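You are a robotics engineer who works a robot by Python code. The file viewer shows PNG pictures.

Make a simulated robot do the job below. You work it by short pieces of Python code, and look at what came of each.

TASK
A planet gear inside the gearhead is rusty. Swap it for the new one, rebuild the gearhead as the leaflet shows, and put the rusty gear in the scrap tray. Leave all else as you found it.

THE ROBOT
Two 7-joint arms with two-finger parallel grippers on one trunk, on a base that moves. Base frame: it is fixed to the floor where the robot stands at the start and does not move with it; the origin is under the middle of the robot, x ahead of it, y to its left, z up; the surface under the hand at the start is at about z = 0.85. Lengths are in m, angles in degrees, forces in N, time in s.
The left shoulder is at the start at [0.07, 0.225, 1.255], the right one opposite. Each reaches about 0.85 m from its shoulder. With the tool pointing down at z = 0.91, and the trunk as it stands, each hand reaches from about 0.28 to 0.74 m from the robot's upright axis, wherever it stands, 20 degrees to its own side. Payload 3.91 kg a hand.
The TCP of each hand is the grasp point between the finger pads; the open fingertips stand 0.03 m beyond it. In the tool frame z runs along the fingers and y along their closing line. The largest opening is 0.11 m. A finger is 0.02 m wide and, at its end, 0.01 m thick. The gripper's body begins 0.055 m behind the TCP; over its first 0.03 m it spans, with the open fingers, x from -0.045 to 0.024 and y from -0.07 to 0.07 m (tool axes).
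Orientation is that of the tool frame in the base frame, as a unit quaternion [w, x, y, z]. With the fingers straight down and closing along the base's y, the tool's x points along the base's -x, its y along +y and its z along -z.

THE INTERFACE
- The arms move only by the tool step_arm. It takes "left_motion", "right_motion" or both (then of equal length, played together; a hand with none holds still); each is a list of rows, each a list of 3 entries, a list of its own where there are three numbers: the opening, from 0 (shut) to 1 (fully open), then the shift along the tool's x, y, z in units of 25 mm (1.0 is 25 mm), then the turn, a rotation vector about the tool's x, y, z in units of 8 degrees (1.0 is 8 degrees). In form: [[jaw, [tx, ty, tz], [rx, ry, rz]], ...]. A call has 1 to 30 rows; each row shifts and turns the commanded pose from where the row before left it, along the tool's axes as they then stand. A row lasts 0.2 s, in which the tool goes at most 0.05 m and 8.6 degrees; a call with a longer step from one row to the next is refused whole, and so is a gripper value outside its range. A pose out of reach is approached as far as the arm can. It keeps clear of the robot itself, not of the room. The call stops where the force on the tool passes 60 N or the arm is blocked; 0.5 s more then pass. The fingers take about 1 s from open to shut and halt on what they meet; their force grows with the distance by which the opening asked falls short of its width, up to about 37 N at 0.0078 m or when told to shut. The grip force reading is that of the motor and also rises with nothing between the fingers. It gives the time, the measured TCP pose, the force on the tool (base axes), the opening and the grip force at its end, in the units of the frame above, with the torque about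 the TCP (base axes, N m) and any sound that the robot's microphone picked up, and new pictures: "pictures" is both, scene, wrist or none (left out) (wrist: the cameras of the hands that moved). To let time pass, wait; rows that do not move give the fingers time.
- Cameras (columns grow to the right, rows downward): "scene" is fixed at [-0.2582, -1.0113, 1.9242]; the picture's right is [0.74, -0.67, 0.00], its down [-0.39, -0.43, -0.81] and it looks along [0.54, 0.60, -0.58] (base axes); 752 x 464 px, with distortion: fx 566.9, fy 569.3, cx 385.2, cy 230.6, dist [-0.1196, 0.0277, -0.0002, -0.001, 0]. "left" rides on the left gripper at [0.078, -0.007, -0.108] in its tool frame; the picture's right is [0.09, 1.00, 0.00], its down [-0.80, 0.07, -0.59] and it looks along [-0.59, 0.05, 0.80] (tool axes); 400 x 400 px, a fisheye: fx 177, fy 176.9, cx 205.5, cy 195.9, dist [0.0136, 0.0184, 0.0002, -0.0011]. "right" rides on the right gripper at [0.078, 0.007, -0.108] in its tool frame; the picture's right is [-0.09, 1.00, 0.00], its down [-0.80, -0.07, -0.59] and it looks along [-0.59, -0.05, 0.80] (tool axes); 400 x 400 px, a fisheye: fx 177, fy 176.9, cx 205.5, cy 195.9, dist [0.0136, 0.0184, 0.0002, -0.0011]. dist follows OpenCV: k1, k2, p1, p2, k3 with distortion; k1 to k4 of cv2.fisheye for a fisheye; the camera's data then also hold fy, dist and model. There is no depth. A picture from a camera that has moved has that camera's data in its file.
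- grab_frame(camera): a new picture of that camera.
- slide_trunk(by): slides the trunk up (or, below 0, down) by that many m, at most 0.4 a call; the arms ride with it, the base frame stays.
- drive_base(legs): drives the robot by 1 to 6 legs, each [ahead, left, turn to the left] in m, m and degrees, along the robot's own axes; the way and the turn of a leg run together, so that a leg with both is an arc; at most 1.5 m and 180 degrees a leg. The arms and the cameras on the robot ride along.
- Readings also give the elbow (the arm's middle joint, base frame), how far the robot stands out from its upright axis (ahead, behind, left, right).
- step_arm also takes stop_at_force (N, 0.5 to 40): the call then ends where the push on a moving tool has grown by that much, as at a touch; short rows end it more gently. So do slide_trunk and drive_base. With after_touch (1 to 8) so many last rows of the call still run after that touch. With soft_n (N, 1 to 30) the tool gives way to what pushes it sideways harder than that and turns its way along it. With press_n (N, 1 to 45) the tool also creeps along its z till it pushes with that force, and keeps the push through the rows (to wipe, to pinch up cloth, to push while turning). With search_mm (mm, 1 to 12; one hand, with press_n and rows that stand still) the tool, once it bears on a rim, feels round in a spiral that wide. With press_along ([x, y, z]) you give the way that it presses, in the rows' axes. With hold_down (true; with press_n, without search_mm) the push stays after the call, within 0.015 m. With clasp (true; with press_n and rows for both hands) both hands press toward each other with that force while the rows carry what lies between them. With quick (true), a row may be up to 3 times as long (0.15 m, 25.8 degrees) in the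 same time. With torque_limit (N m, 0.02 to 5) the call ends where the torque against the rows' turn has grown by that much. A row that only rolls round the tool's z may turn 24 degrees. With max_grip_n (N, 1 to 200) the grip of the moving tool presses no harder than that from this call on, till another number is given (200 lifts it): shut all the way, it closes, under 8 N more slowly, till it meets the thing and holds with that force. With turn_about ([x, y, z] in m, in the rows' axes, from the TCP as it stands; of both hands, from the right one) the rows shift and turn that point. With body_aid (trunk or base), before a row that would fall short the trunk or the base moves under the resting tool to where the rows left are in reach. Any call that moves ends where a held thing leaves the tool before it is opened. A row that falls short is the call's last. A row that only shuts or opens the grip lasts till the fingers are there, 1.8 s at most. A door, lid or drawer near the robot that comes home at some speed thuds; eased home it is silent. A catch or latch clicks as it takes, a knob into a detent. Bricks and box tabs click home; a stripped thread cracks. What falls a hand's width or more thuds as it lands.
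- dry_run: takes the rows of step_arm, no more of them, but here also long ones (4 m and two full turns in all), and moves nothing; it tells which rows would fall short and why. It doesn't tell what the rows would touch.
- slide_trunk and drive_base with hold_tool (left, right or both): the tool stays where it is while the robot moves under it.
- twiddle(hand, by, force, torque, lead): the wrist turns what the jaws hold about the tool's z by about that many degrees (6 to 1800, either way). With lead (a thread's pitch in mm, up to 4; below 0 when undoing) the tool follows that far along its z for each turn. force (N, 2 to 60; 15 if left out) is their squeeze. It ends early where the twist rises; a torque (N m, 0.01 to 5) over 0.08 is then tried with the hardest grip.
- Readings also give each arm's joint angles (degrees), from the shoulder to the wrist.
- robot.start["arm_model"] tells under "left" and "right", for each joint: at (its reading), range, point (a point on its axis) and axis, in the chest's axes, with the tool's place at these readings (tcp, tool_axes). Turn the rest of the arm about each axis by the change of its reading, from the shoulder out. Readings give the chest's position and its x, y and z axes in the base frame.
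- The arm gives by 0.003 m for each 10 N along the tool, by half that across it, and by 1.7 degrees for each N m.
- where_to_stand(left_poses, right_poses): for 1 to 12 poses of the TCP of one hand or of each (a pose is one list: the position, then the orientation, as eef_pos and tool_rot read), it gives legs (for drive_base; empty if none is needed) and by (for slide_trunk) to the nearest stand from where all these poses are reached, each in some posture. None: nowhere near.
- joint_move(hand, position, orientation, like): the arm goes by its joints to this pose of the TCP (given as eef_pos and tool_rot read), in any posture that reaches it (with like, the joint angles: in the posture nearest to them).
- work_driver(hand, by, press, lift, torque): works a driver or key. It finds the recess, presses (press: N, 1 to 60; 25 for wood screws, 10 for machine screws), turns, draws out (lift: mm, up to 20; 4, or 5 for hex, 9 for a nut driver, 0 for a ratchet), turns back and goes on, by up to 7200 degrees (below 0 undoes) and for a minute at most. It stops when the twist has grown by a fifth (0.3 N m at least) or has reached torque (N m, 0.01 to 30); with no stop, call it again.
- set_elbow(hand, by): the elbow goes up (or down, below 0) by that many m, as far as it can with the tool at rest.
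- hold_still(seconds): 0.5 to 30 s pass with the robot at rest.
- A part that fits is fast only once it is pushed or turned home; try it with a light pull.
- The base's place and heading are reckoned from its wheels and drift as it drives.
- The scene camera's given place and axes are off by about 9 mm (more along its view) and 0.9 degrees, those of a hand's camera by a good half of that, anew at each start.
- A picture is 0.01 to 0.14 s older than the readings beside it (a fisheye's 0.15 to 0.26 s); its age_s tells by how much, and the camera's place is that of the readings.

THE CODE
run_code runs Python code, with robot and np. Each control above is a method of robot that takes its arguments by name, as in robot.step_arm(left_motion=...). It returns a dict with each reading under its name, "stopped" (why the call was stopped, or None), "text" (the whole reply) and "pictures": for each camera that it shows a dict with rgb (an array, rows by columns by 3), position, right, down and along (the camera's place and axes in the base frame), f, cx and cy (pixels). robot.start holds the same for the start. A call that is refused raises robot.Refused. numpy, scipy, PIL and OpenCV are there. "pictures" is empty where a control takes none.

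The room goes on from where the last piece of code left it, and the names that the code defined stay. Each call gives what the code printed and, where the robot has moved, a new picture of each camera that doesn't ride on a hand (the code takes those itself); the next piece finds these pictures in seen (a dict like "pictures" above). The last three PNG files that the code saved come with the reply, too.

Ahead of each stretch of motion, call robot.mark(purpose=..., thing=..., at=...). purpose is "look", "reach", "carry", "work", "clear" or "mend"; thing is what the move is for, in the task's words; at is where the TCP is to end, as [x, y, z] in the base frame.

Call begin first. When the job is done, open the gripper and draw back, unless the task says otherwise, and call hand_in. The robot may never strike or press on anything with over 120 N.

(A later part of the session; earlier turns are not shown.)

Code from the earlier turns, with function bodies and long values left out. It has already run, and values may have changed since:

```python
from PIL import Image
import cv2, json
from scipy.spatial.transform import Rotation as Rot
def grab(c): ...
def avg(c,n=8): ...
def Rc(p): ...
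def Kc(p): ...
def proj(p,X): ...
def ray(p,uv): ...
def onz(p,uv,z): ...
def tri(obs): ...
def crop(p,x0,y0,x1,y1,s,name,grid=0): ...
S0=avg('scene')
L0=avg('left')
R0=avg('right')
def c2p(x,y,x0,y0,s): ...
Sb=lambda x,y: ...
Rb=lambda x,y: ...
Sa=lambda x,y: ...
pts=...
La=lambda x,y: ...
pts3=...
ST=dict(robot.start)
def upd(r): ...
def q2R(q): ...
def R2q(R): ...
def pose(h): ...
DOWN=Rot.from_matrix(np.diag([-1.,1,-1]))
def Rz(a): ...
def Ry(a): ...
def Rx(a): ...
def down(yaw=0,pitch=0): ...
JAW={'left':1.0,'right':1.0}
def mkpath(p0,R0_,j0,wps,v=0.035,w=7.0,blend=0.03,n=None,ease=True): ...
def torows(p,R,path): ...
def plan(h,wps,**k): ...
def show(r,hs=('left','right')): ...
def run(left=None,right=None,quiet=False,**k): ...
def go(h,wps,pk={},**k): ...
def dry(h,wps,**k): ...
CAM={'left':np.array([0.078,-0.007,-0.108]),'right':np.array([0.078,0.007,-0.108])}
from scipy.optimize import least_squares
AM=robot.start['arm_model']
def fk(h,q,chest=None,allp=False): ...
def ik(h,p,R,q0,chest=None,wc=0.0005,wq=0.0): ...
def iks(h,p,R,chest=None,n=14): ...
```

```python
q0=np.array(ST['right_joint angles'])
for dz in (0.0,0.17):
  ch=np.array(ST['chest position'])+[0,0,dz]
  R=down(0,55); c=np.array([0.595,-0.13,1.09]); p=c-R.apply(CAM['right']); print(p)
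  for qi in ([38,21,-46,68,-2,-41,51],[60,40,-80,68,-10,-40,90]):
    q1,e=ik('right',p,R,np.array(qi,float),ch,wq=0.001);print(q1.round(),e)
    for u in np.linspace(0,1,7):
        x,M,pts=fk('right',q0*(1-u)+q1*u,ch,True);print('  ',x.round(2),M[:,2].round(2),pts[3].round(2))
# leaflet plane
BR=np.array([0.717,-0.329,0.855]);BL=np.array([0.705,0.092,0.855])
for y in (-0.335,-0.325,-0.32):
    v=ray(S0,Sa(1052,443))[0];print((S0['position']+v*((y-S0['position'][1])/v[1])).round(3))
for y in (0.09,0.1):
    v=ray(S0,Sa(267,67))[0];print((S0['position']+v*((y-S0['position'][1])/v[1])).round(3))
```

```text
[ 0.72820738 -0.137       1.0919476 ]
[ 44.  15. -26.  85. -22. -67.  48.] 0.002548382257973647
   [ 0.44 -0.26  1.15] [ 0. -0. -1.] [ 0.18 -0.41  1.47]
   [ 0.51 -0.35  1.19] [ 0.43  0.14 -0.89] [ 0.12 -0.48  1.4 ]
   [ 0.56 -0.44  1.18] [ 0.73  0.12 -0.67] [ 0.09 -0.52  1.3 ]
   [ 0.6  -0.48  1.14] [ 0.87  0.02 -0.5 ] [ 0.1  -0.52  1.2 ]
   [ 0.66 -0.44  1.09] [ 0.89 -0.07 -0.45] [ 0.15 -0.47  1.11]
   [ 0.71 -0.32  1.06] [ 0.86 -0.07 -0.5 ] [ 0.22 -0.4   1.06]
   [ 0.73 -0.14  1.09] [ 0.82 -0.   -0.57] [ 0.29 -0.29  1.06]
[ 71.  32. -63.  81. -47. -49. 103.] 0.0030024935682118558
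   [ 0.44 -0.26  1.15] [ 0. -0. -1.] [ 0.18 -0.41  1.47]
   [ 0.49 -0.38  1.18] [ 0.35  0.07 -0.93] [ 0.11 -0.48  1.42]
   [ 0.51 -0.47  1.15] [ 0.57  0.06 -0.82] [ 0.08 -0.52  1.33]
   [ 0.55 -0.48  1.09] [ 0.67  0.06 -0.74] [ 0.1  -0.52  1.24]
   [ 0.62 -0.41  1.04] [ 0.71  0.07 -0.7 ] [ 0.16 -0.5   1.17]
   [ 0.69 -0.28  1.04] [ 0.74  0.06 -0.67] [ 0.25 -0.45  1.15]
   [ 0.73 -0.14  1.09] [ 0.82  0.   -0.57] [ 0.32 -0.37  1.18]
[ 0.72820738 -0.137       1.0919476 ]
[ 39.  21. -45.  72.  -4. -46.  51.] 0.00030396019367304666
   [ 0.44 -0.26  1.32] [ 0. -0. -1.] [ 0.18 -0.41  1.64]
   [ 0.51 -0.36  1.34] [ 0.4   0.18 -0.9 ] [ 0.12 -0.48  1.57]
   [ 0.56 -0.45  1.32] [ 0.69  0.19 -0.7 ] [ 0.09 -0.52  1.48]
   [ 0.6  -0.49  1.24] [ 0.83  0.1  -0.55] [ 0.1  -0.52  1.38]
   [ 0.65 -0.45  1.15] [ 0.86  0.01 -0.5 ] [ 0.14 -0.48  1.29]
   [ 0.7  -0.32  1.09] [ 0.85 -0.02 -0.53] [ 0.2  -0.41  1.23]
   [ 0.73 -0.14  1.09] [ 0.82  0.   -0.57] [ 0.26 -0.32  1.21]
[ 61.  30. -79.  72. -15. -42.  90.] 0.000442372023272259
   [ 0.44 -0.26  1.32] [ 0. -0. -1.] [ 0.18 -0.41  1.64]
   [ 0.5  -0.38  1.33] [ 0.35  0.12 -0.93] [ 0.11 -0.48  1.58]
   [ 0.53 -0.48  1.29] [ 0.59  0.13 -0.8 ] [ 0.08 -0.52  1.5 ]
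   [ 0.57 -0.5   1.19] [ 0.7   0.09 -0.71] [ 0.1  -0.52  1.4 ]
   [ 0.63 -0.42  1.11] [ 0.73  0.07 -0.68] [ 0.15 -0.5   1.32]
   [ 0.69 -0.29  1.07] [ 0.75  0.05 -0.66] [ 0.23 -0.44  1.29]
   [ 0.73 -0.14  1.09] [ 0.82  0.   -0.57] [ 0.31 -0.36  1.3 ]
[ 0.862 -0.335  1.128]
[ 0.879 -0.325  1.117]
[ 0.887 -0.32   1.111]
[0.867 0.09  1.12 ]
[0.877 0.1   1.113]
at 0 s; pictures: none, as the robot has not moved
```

```python
R=down(0,62); c=np.array([0.612,-0.12,1.09]); p=c-R.apply(CAM['right']); print(p)
robot.mark(purpose='look',thing='leaflet',at=p.tolist())
r=upd(robot.slide_trunk(by=0.17)); show(r)
q1,e=ik('right',p,R,np.array([39,21,-45,72,-4,-46,51.]),wq=0.001);print(q1,e)
try:
    r=upd(robot.joint_move(hand='right',position=p.tolist(),orientation=R2q(R),like=q1.tolist())); show(r)
    R1=avg('right'); crop(R1,0,0,400,400,3,'a.png')
except robot.Refused as ex: print(ex)
```

```text
[ 0.74397712 -0.127       1.10816698]
t 2.6 stopped: None
  left [0.4964 0.1821 1.2924] z [-0.002 -0.002 -1.   ] y [-0.002  1.    -0.002] gap 0.1102 grip 0.2 F [-0.5, -0.6, -0.2] T [0.0, 0.0, -0.01] J [126.2, 35.6, -114.9, 97.7, -83.9, 28.1, 147.3]
  right [ 0.4411 -0.2616  1.3216] z [-0.002  0.    -1.   ] y [0. 1. 0.] gap 0.1098 grip 0.0 F [-0.9, -0.2, -0.5] T [0.0, -0.01, -0.03] J [-23.2, 140.1, 33.7, 113.1, -68.5, 40.4, 146.4]
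[ 41.00113468  20.03292609 -49.83809196  70.57594134   5.19810876
 -41.98760093  49.12469058] 0.0007356722805721321
t 7.8 stopped: None
  left [0.4953 0.1831 1.2929] z [-0.002 -0.002 -1.   ] y [-0.002  1.    -0.002] gap 0.1102 grip 0.0 F [0.1, 0.4, 0.2] T [0.0, 0.03, 0.0] J [126.3, 35.7, -114.8, 98.0, -83.9, 28.1, 147.4]
  right [ 0.7446 -0.1282  1.1078] z [ 0.883 -0.001 -0.469] y [0.002 1.    0.001] gap 0.1098 grip 0.0 F [-0.6, 0.0, -0.4] T [0.01, 0.02, 0.01] J [41.1, 21.5, -51.0, 72.2, 5.1, -42.7, 50.7]
at 8 s; pictures: scene, a.png
```

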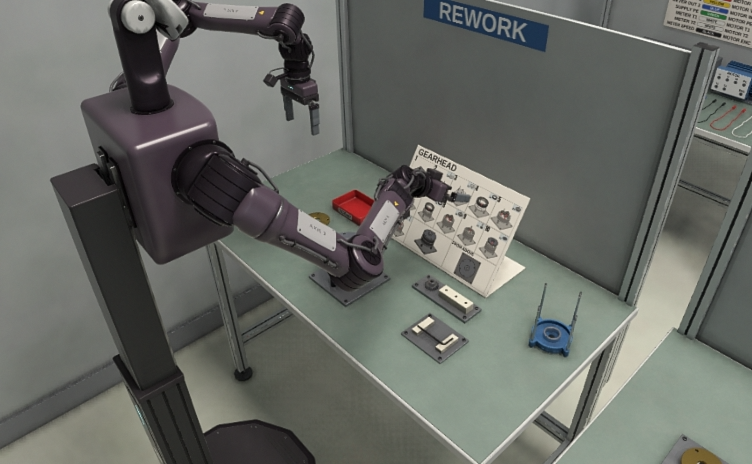

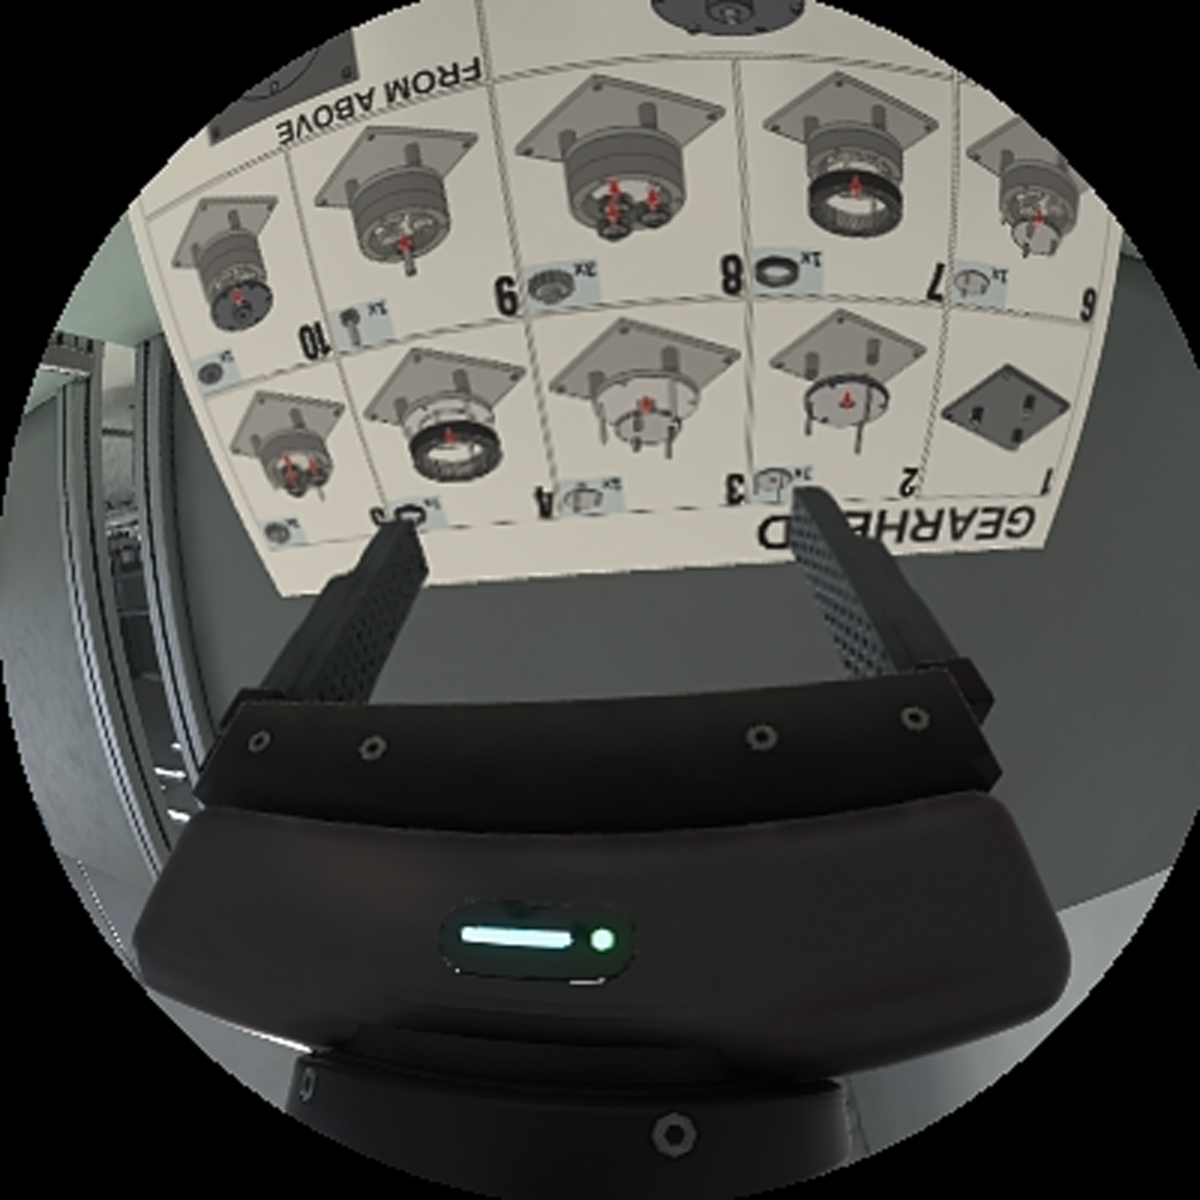

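```python
def warp(p,O,U,V,W,H,s):
    xs,ys=np.meshgrid(np.arange(int(W*s))/s,np.arange(int(H*s))/s)
    X=np.array(O)+xs[...,None]*np.array(U)+ys[...,None]*np.array(V)
    m=proj(p,X).astype(np.float32)
    return cv2.remap(p['rgb'],m[...,0],m[...,1],cv2.INTER_CUBIC)
LO=np.array([0.868,0.10,1.115]);LU=np.array([0.0285,-1,0]);LV=np.array([-0.53,-0.015,-0.848])
im=warp(R1,LO,LU,LV,0.44,0.27,5500)
Image.fromarray(im[:,:1300]).save('a.png');Image.fromarray(im[:,1100:]).save('b.png')
```

```text
at 8 s; pictures: a.png, b.png
```

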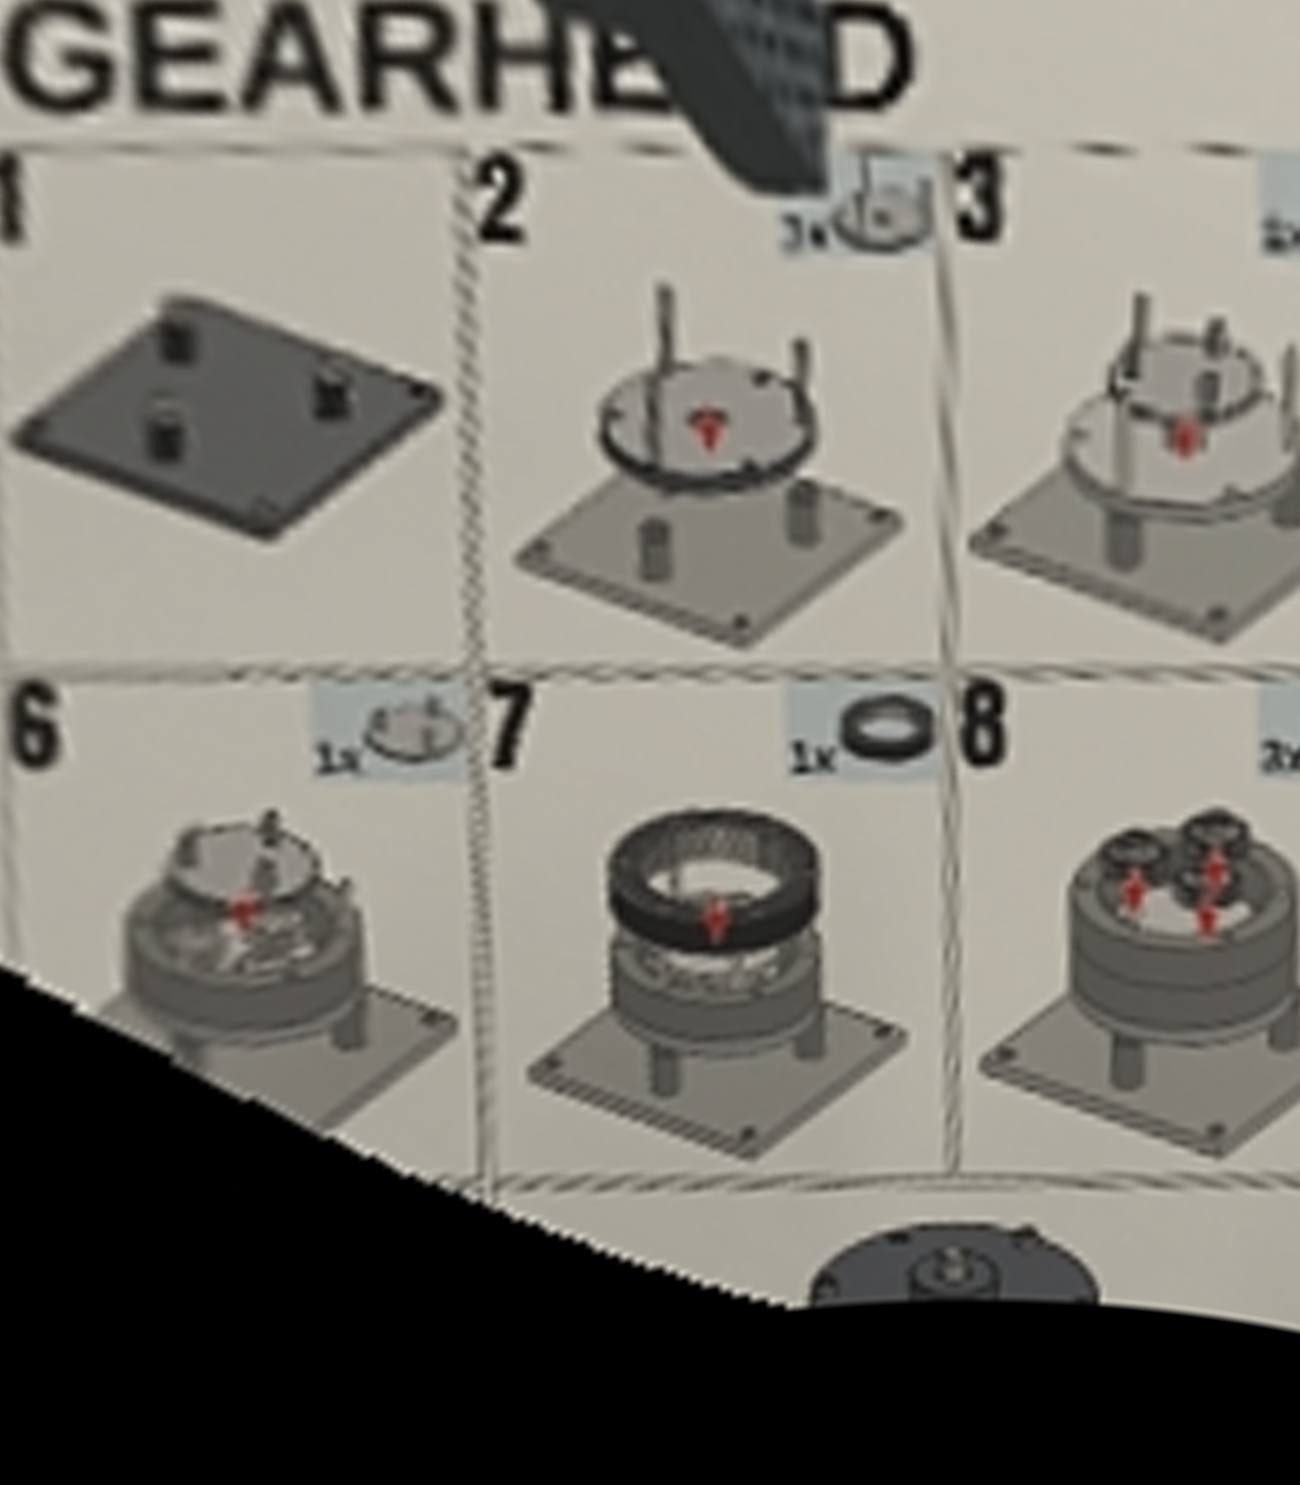

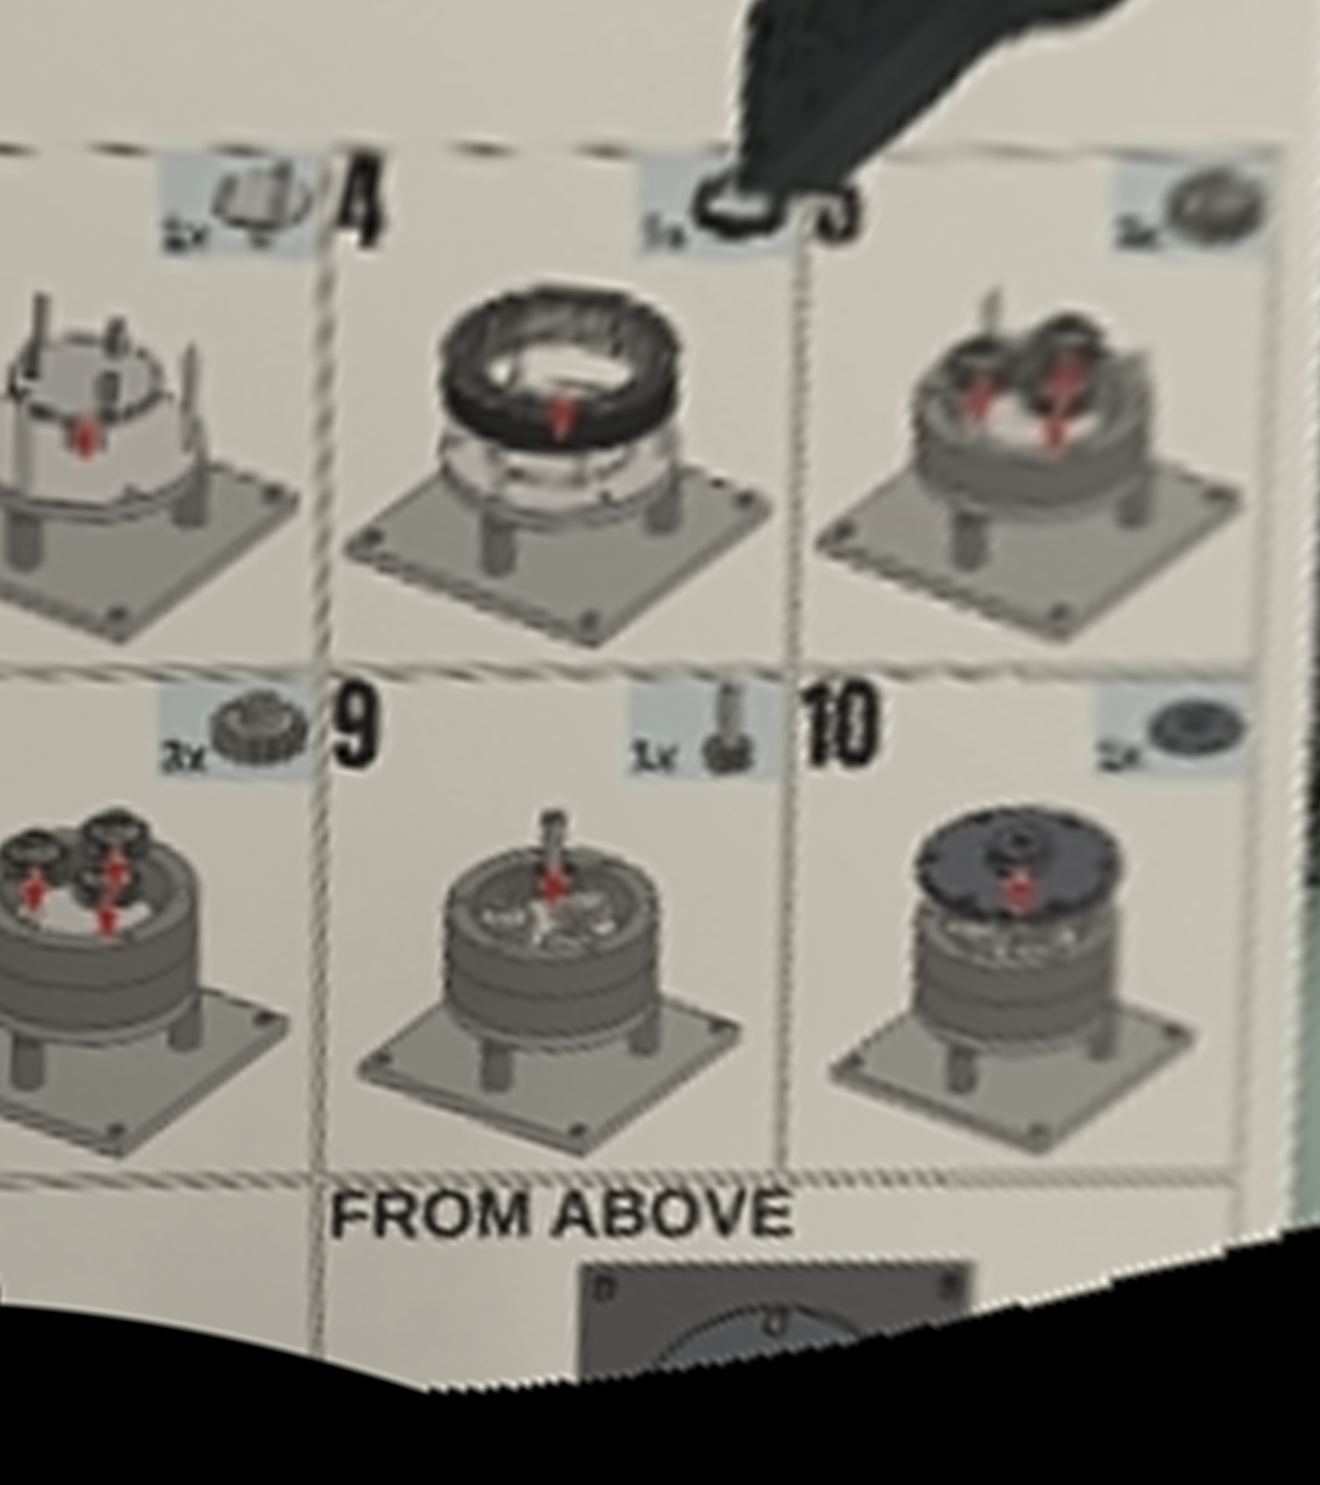

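```python
R=down(0,24); c=np.array([0.595,-0.11,1.08]); p=c-R.apply(CAM['right']); print(p)
robot.mark(purpose='look',thing='leaflet',at=p.tolist())
r=go('right',[(p,R,0.9)])
R2=avg('right'); crop(R2,0,0,400,260,3,'a.png')
im=warp(R2,LO+0.17*LV-0.01*LU,LU,LV,0.45,0.15,3500);Image.fromarray(im).save('b.png')
```

```text
[ 0.7101841  -0.117       1.01306255]
t 10.0 stopped: None
  right [ 0.7108 -0.1167  1.0122] z [ 0.407 -0.003 -0.913] y [-0.003  1.    -0.005] gap 0.0986 grip 0.1 F [0.2, 0.1, 0.0] T [0.0, 0.01, -0.01] J [46.3, 4.7, -27.7, 46.9, -30.0, -61.4, 51.3]
   > right joints allow a turn about the tool's z of: [140.0, -320.0]
at 10 s; pictures: scene, a.png, b.png
```

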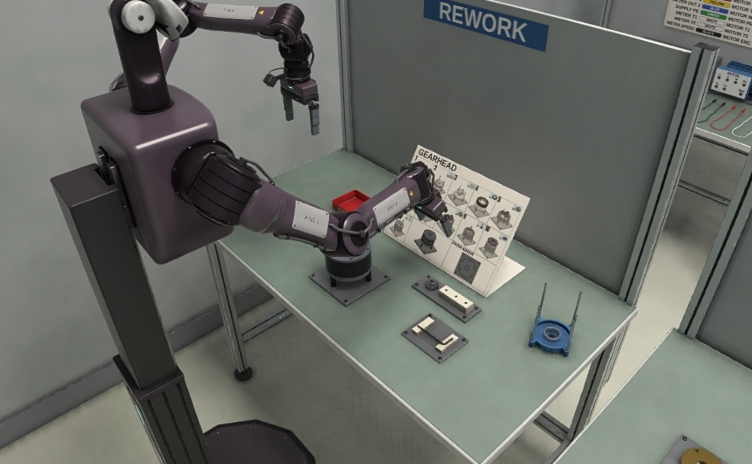

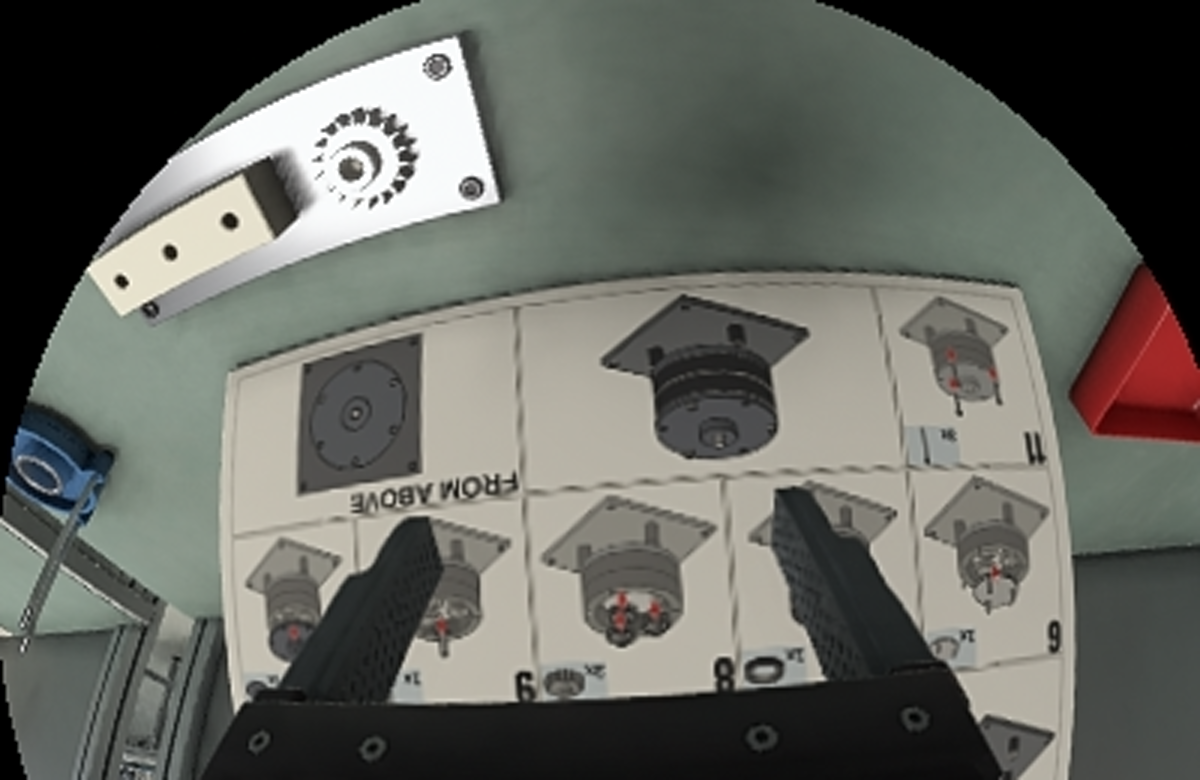

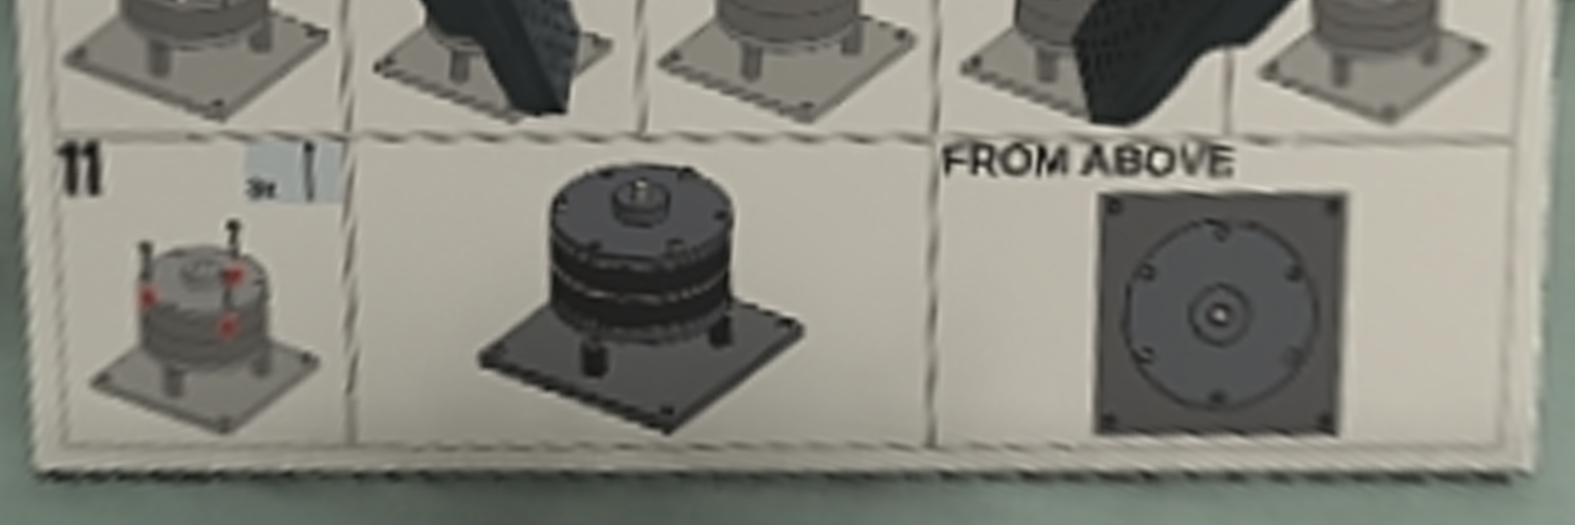

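```python
FR={'S0':S0,'L0':L0,'R0':R0,'R1':R1,'R2':R2}
def snap(name,c,n=6):
    p=avg(c,n)
    if c!='scene': p['tcp']=pose(c); p['gap']=ST[c+'_finger_gap']
    FR[name]=p; return p
snap('L1','left');snap('S1','scene')
dry('right',[((0.56,-0.27,1.0),down(-50),0.6),((0.492,-0.335,0.96),down(-90),0.3),((0.492,-0.335,0.895),down(-90),0.3)])
robot.mark(purpose='reach',thing='hex key',at=[0.492,-0.335,0.895])
r=go('right',[((0.575,-0.26,1.0),down(-48),0.6)])
p=snap('R3','right');crop(p,0,0,400,260,3,'a.png',20)
r=go('right',[((0.492,-0.335,0.955),down(-89),0.35)])
p=snap('R4','right');crop(p,0,0,400,260,3,'b.png',20)
```

```text
right 17 every row is in reach
t 13.4 stopped: None
  right [ 0.5745 -0.2594  1.0003] z [-0.003  0.003 -1.   ] y [0.742 0.67  0.   ] gap 0.0664 grip 0.0 F [0.1, -0.3, -0.7] T [-0.05, 0.01, 0.02] J [26.2, 0.5, 11.8, 71.7, -32.6, -98.7, 69.4]
   > right joints allow a turn about the tool's z of: [200.0, -50.0]
t 15.9 stopped: None
  right [ 0.4913 -0.3336  0.9548] z [ 0.  0. -1.] y [1.    0.011 0.   ] gap 0.0433 grip 0.2 F [0.4, 0.5, -0.8] T [-0.02, 0.02, -0.03] J [10.2, 1.7, 18.8, 85.1, -16.9, -95.4, 87.5]
   > right joints allow a turn about the tool's z of: [160.0, -90.0]
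at 16 s; pictures: scene, a.png, b.png
```

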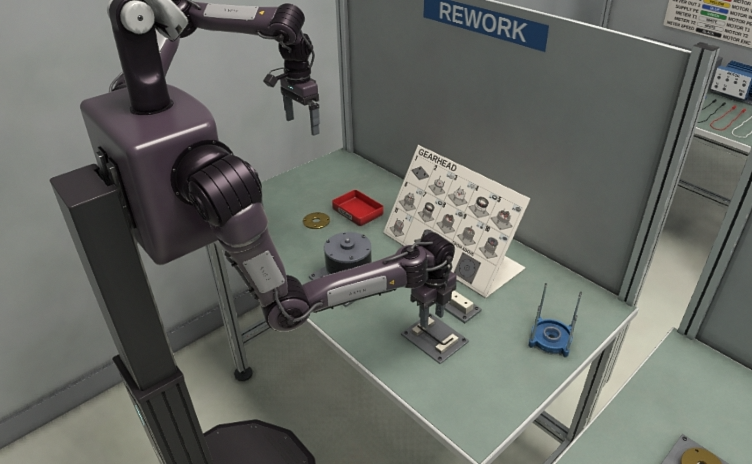

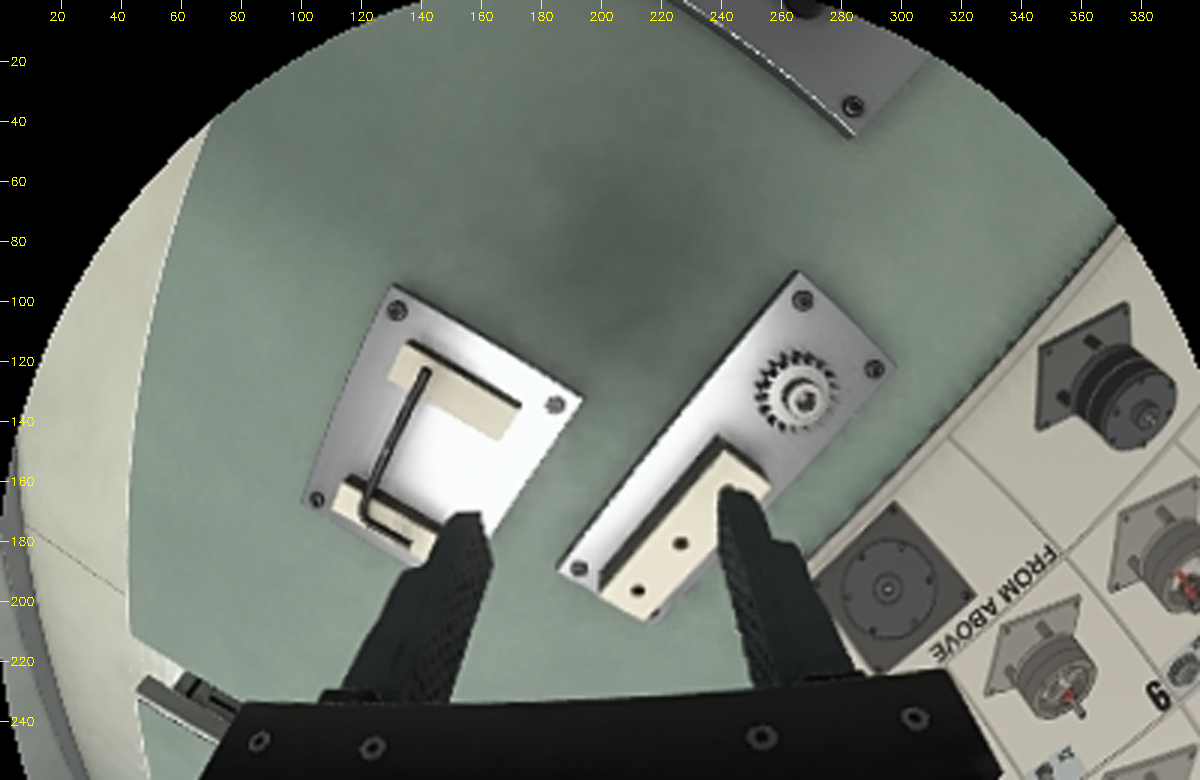

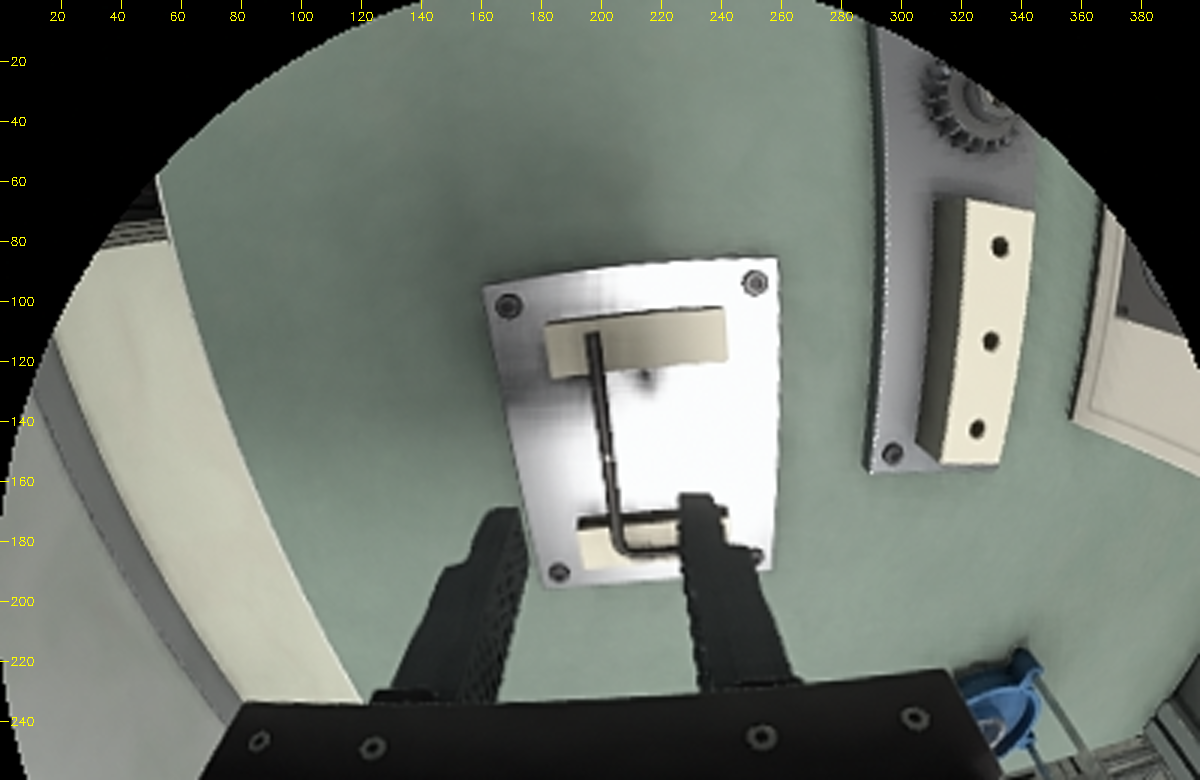

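```python
OBS={}
def blob(p,uv,r=3.0,it=4):
    g=p['rgb'].astype(float).mean(2);u=np.array(uv,float)
    for _ in range(it):
        R=int(r*1.8)+2;x0,y0=int(round(u[0]))-R,int(round(u[1]))-R
        if x0<0 or y0<0: return u
        G=g[y0:y0+2*R+1,x0:x0+2*R+1];ys,xs=np.mgrid[y0:y0+G.shape[0],x0:x0+G.shape[1]]
        d=np.hypot(xs-u[0],ys-u[1]);bg=np.median(G[(d>r)&(d<r+1.5)])
        w=np.clip(bg-G,0,None)*np.clip(r+.5-d,0,1); w=np.minimum(w,0.6*w.max())
        u=np.array([(w*xs).sum(),(w*ys).sum()])/w.sum()
    return u
def add(fr,conv,d,r=None,w=1):
    for k,v in d.items():
        uv=np.array(conv(*v[:2]))
        rr=v[2] if len(v)>2 else r
        if rr: 
            u2=blob(FR[fr],uv,rr)
            if np.linalg.norm(u2-uv)>1.0: print('far',fr,k,uv,u2)
            else: uv=u2
        OBS[(fr,k)]=(uv,w)
c3=lambda x,y:c2p(x,y,0,0,3)
add('R3',c3,dict(kp1=(397,310,4),kp2=(555,405,4),kp4=(317,499,3.2),gp1=(803,300,4),gp2=(874,369,3.8),gp4=(579,568,3.5),h2=(681,543,3.5),h3=(638,590,3.2),plate3=(853,105,4.2)))
add('R4',c3,dict(kp1=(508,306,5),kp2=(755,283,5),kp4=(559,572,4),gp4=(893,453,4),h1=(1000,246,4.2),h2=(991,341,4),h3=(977,429,3.8)))
add('R2',c3,dict(gp1=(437,66,5.5),gp2=(471,188,5),h1=(230,220,4),h2=(170,252,3.6),h3=(122,281,3.3)))
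add('R0',Rb,dict(kp1=(346,208),kp2=(369,384),kp3=(139,412),kp4=(95,247),gp1=(591,471),gp2=(591,549),gp4=(253,503),h1=(426,551),h2=(359,557),h3=(293,563),plate1=(769,100),plate2=(1033,115),plate3=(751,393)),2.5)
add('R0',Rb,dict(scrA=(933,271),scrB=(1130,279),scrC=(993,469),shaft=(1050,366),pinA=(1047,201),pinB=(1094,403),pinC=(906,410)),w=.5)
add('S0',Sb,dict(kp1=(665,705),kp2=(809,601),kp3=(1013,748),kp4=(869,860),gp1=(729,416),gp2=(801,369),gp3=(1089,559),gp4=(1017,613),h1=(907,451),h2=(965,488),h3=(1025,527),plate1=(304,516),plate2=(109,361),plate3=(545,370)),2.2)
add('S0',Sb,dict(scrA=(337,254),scrB=(198,155),scrC=(410,126),shaft=(315,149),pinA=(217,238),pinB=(295,111),pinC=(436,206)),w=.5)
add('L0',La,dict(plate1=(528,168),plate2=(909,121),plate4=(923,531),h1=(309,703),h2=(264,703),h3=(224,703),gp1=(454,629),gp2=(481,722)),2.8,w=.6)
add('L0',La,dict(kp1=(219,338),kp2=(265,519),scrA=(397,345),scrB=(692,305),scrC=(587,619),shaft=(510,449),pinA=(528,215),pinB=(728,514),pinC=(444,529)),w=.4)
add('R1',c3,dict(lf1=(493,82),lf2=(737,58),lf3=(957,78),lf4=(530,321),lf5=(748,300)),w=.5)
add('R2',c3,dict(lf1=(527,494),lf2=(723,478),lf3=(908,468)),w=.5)
CAL={c:np.zeros(6) for c in ('left','right','scene')}
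def camof(fr): return {'L':'left','R':'right','S':'scene'}[fr[0]]
def cp(fr,cal=None):
    p=dict(FR[fr]);c=(cal or CAL)[camof(fr)];M=Rc(p)
    p['position']=p['position']+M@c[:3];M=M@cv2.Rodrigues(c[3:].copy())[0]
    p['right'],p['down'],p['along']=M.T
    return p
PT={}
def BA(verbose=True):
    names=sorted({k for f,k in OBS if sum(1 for f2,k2 in OBS if k2==k)>1})
    X0=np.array([PT[k] if k in PT else tri([(cp(f),OBS[f,k2][0]) for f,k2 in OBS if k2==k])[0] for k in names])
    frs=sorted({f for f,k in OBS});cams=['left','right','scene']
    idx={f:[i for i,k in enumerate(names) if (f,k) in OBS] for f in frs}
    UV={f:np.array([OBS[f,names[i]][0] for i in idx[f]]) for f in frs};W={f:np.array([OBS[f,names[i]][1] for i in idx[f]]) for f in frs}
    frs=[f for f in frs if idx[f]]
    sig=np.r_[[.003]*3,[.006]*3,[.003]*3,[.006]*3,[.006,.006,.01],[.012]*3]
    def f(x,rep=False):
        cal={c:x[6*i:6*i+6] for i,c in enumerate(cams)};X=x[18:18+3*len(names)].reshape(-1,3);D=x[18+3*len(names):].reshape(-1,6);out=[x[:18]/sig,(D/np.r_[[.0003]*3,[.001]*3]).ravel()]
        for j,fr in enumerate(frs):
            e=proj(cp(fr,{camof(fr):cal[camof(fr)]+D[j]}),X[idx[fr]])-UV[fr]
            if rep: print(fr,'rms',np.sqrt((e**2).mean()).round(2),(D[j]*1000).round(1),[(names[i],ee.round(1).tolist()) for i,ee in zip(idx[fr],e) if np.abs(ee).max()>.7])
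            out.append((e*W[fr][:,None]/.2).ravel())
        return np.concatenate(out)
    x0=np.r_[np.concatenate([CAL[c] for c in cams]),X0.ravel(),np.zeros(6*len(frs))]
    s=least_squares(f,x0,loss='soft_l1',f_scale=2,x_scale=0.001)
    sd=np.sqrt(np.diag(np.linalg.inv(s.jac.T@s.jac)))
    for i,c in enumerate(cams): CAL[c]=s.x[6*i:6*i+6].copy();print(c,(CAL[c]*1000).round(1),'+-',(sd[6*i:6*i+6]*1000).round(1))
    for i,k in enumerate(names):
        PT[k]=s.x[18+3*i:21+3*i].copy()
        if verbose: print(k,PT[k].round(4),(sd[18+3*i:21+3*i]*1000).round(1))
    f(s.x,True)
BA()
```

```text
far L0 h1 [ 51.08333333 171.75      ] [ 52.63983955 171.2046689 ]
far L0 h3 [ 36.91666667 171.75      ] [ 32.71865103 173.39520466]
far L0 gp1 [ 75.25       159.41666667] [ 76.37495973 159.16922036]
far L0 gp2 [ 79.75       174.91666667] [ 81.36470966 174.56200067]
left [ 0.1  6.1  1.9 -8.   1.  -3.4] +- [1.9 1.9 1.9 4.3 3.6 3.2]
right [ 6.1 -2.1  4.7  1.6 -9.3 -2.4] +- [0.8 1.3 1.  2.2 1.8 2. ]
scene [  2.4   2.1 -11.    0.3  -8.2  -2.9] +- [3.9 4.8 3.  3.2 2.6 2.8]
gp1 [ 0.6092 -0.1624  0.8624] [0.7 0.6 2. ]
gp2 [ 0.6589 -0.1611  0.8628] [0.9 0.6 2. ]
gp4 [ 0.6135 -0.3427  0.8626] [0.8 0.6 1.8]
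h1 [ 0.6365 -0.2522  0.885 ] [0.7 0.6 1.8]
h2 [ 0.6373 -0.2872  0.8851] [0.8 0.6 1.8]
h3 [ 0.6383 -0.3224  0.8847] [0.8 0.6 1.8]
kp1 [ 0.4613 -0.2765  0.858 ] [0.5 0.5 1.9]
kp2 [ 0.5517 -0.274   0.8586] [0.6 0.5 1.9]
kp3 [ 0.5549 -0.3944  0.858 ] [0.9 0.7 2. ]
kp4 [ 0.4642 -0.3966  0.8587] [0.7 0.6 1.8]
lf1 [ 0.7609 -0.1532  0.9386] [8.4 2.1 8.3]
lf2 [ 0.7545 -0.0742  0.9437] [7.9 2.2 7.9]
lf3 [0.7494 0.002  0.9454] [8.1 6.3 8.3]
pinA [ 0.4309 -0.0068  0.9723] [0.8 1.1 2. ]
pinB [0.5174 0.0463 0.9729] [1.  1.2 2. ]
pinC [ 0.5198 -0.0554  0.9726] [0.9 1.  1.9]
plate1 [ 0.4167 -0.0815  0.8622] [0.6 0.8 2.1]
plate2 [0.4128 0.068  0.862 ] [0.8 1.2 2.4]
plate3 [ 0.5671 -0.0779  0.8618] [0.7 0.9 2.2]
scrA [ 0.4609 -0.057   0.9755] [0.8 1.  1.9]
scrB [0.4585 0.0437 0.9768] [0.9 1.2 2. ]
scrC [ 0.5477 -0.0044  0.9765] [1.1 1.1 2. ]
shaft [ 0.4896 -0.0065  0.9945] [0.9 1.1 1.9]
L0 rms 0.14 [ 0.   0.   0.  -0.2  0.  -0.1] []
R0 rms 0.12 [ 0.2 -0.   0.   0.1  0.9 -0. ] []
R1 rms 0.14 [ 0.1 -0.   0.  -0.1  0.2  0.2] []
R2 rms 0.13 [ 0.   0.  -0.1  0.2  0.1 -0.3] []
R3 rms 0.08 [-0.8  0.4 -0.1 -0.6 -2.4 -0.1] []
R4 rms 0.09 [ 0.2 -0.4  0.1  0.5  0.2  0.2] []
S0 rms 0.12 [ 0.   0.  -0.   0.  -0.1 -0. ] []
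at 16 s; pictures: none, as the robot has not moved
```

```python
r=robot.grab_frame(camera='right');print(r['text'])
def top(fr,c,z,half,s,name=None,marks=(),grid=0.01,hy=None):
    """view from above: up=+x, left=+y"""
    p=cp(fr);hy=hy or half
    im=warp(p,(c[0]+half,c[1]+hy,z),(0,-1,0),(-1,0,0),2*hy,2*half,s).copy()
    P=lambda x,y:(int(round((c[1]+hy-y)*s)),int(round((c[0]+half-x)*s)))
    if grid:
        for x in np.arange(np.ceil((c[0]-half)/grid),(c[0]+half)/grid)*grid:
            v=P(x,0)[1];cv2.line(im,(0,v),(10,v),(255,255,0),1);cv2.putText(im,'%d'%round(x*1000),(12,v+4),0,.4,(255,255,0),1)
        for y in np.arange(np.ceil((c[1]-hy)/grid),(c[1]+hy)/grid)*grid:
            u=P(0,y)[0];cv2.line(im,(u,0),(u,10),(255,255,0),1);cv2.putText(im,'%d'%round(y*1000),(u-14,22),0,.4,(255,255,0),1)
    for m in marks:
        if len(m)==2: cv2.drawMarker(im,P(*m),(255,0,0),cv2.MARKER_CROSS,9,1)
        else: cv2.circle(im,P(m[0],m[1]),int(round(m[2]*s)),(255,0,0),1,cv2.LINE_AA)
    if name: Image.fromarray(im).save(name)
    return im
def over(fr,box,s,name,lines=(),pts=()):
    p=cp(fr);im=crop(p,*box,s,name or 'tmp.png',10).copy()
    T=lambda X:np.round(((proj(p,X)-box[:2]+.5)*s-.5)*16).astype(np.int32)
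    for L in lines: cv2.polylines(im,[T(np.array(L))],False,(255,0,0),1,cv2.LINE_AA,4)
    for X in pts: cv2.drawMarker(im,tuple((T(np.array(X))//16).tolist()),(0,255,255),cv2.MARKER_CROSS,9,1)
    if name: Image.fromarray(im).save(name)
    return im
def fingerlines(fr,gap=None):
    p,R=FR[fr]['tcp'];g=(gap or FR[fr]['gap'])/2;L=[]
    for s in (1,-1):
        L.append(p+R.apply([[.01,s*g,0],[.01,s*g,.03],[-.01,s*g,.03],[-.01,s*g,0]]))
        L.append(p+R.apply([[.01,s*g,.03],[.01,s*(g+.01),.03],[.01,s*(g+.01),0]]))
    return L
over('R4',(140,95,270,215),8,'a.png',fingerlines('R4'))
over('R3',(120,140,290,230),7,'b.png',fingerlines('R3'))
Image.fromarray(np.vstack([top('R4',(0.505,-0.335),0.872,0.035,7000,hy=0.07),top('R3',(0.505,-0.335),0.872,0.035,7000,hy=0.07)])).save('c.png')
```

```text
taken
at 16 s; pictures: a.png, b.png, c.png
```

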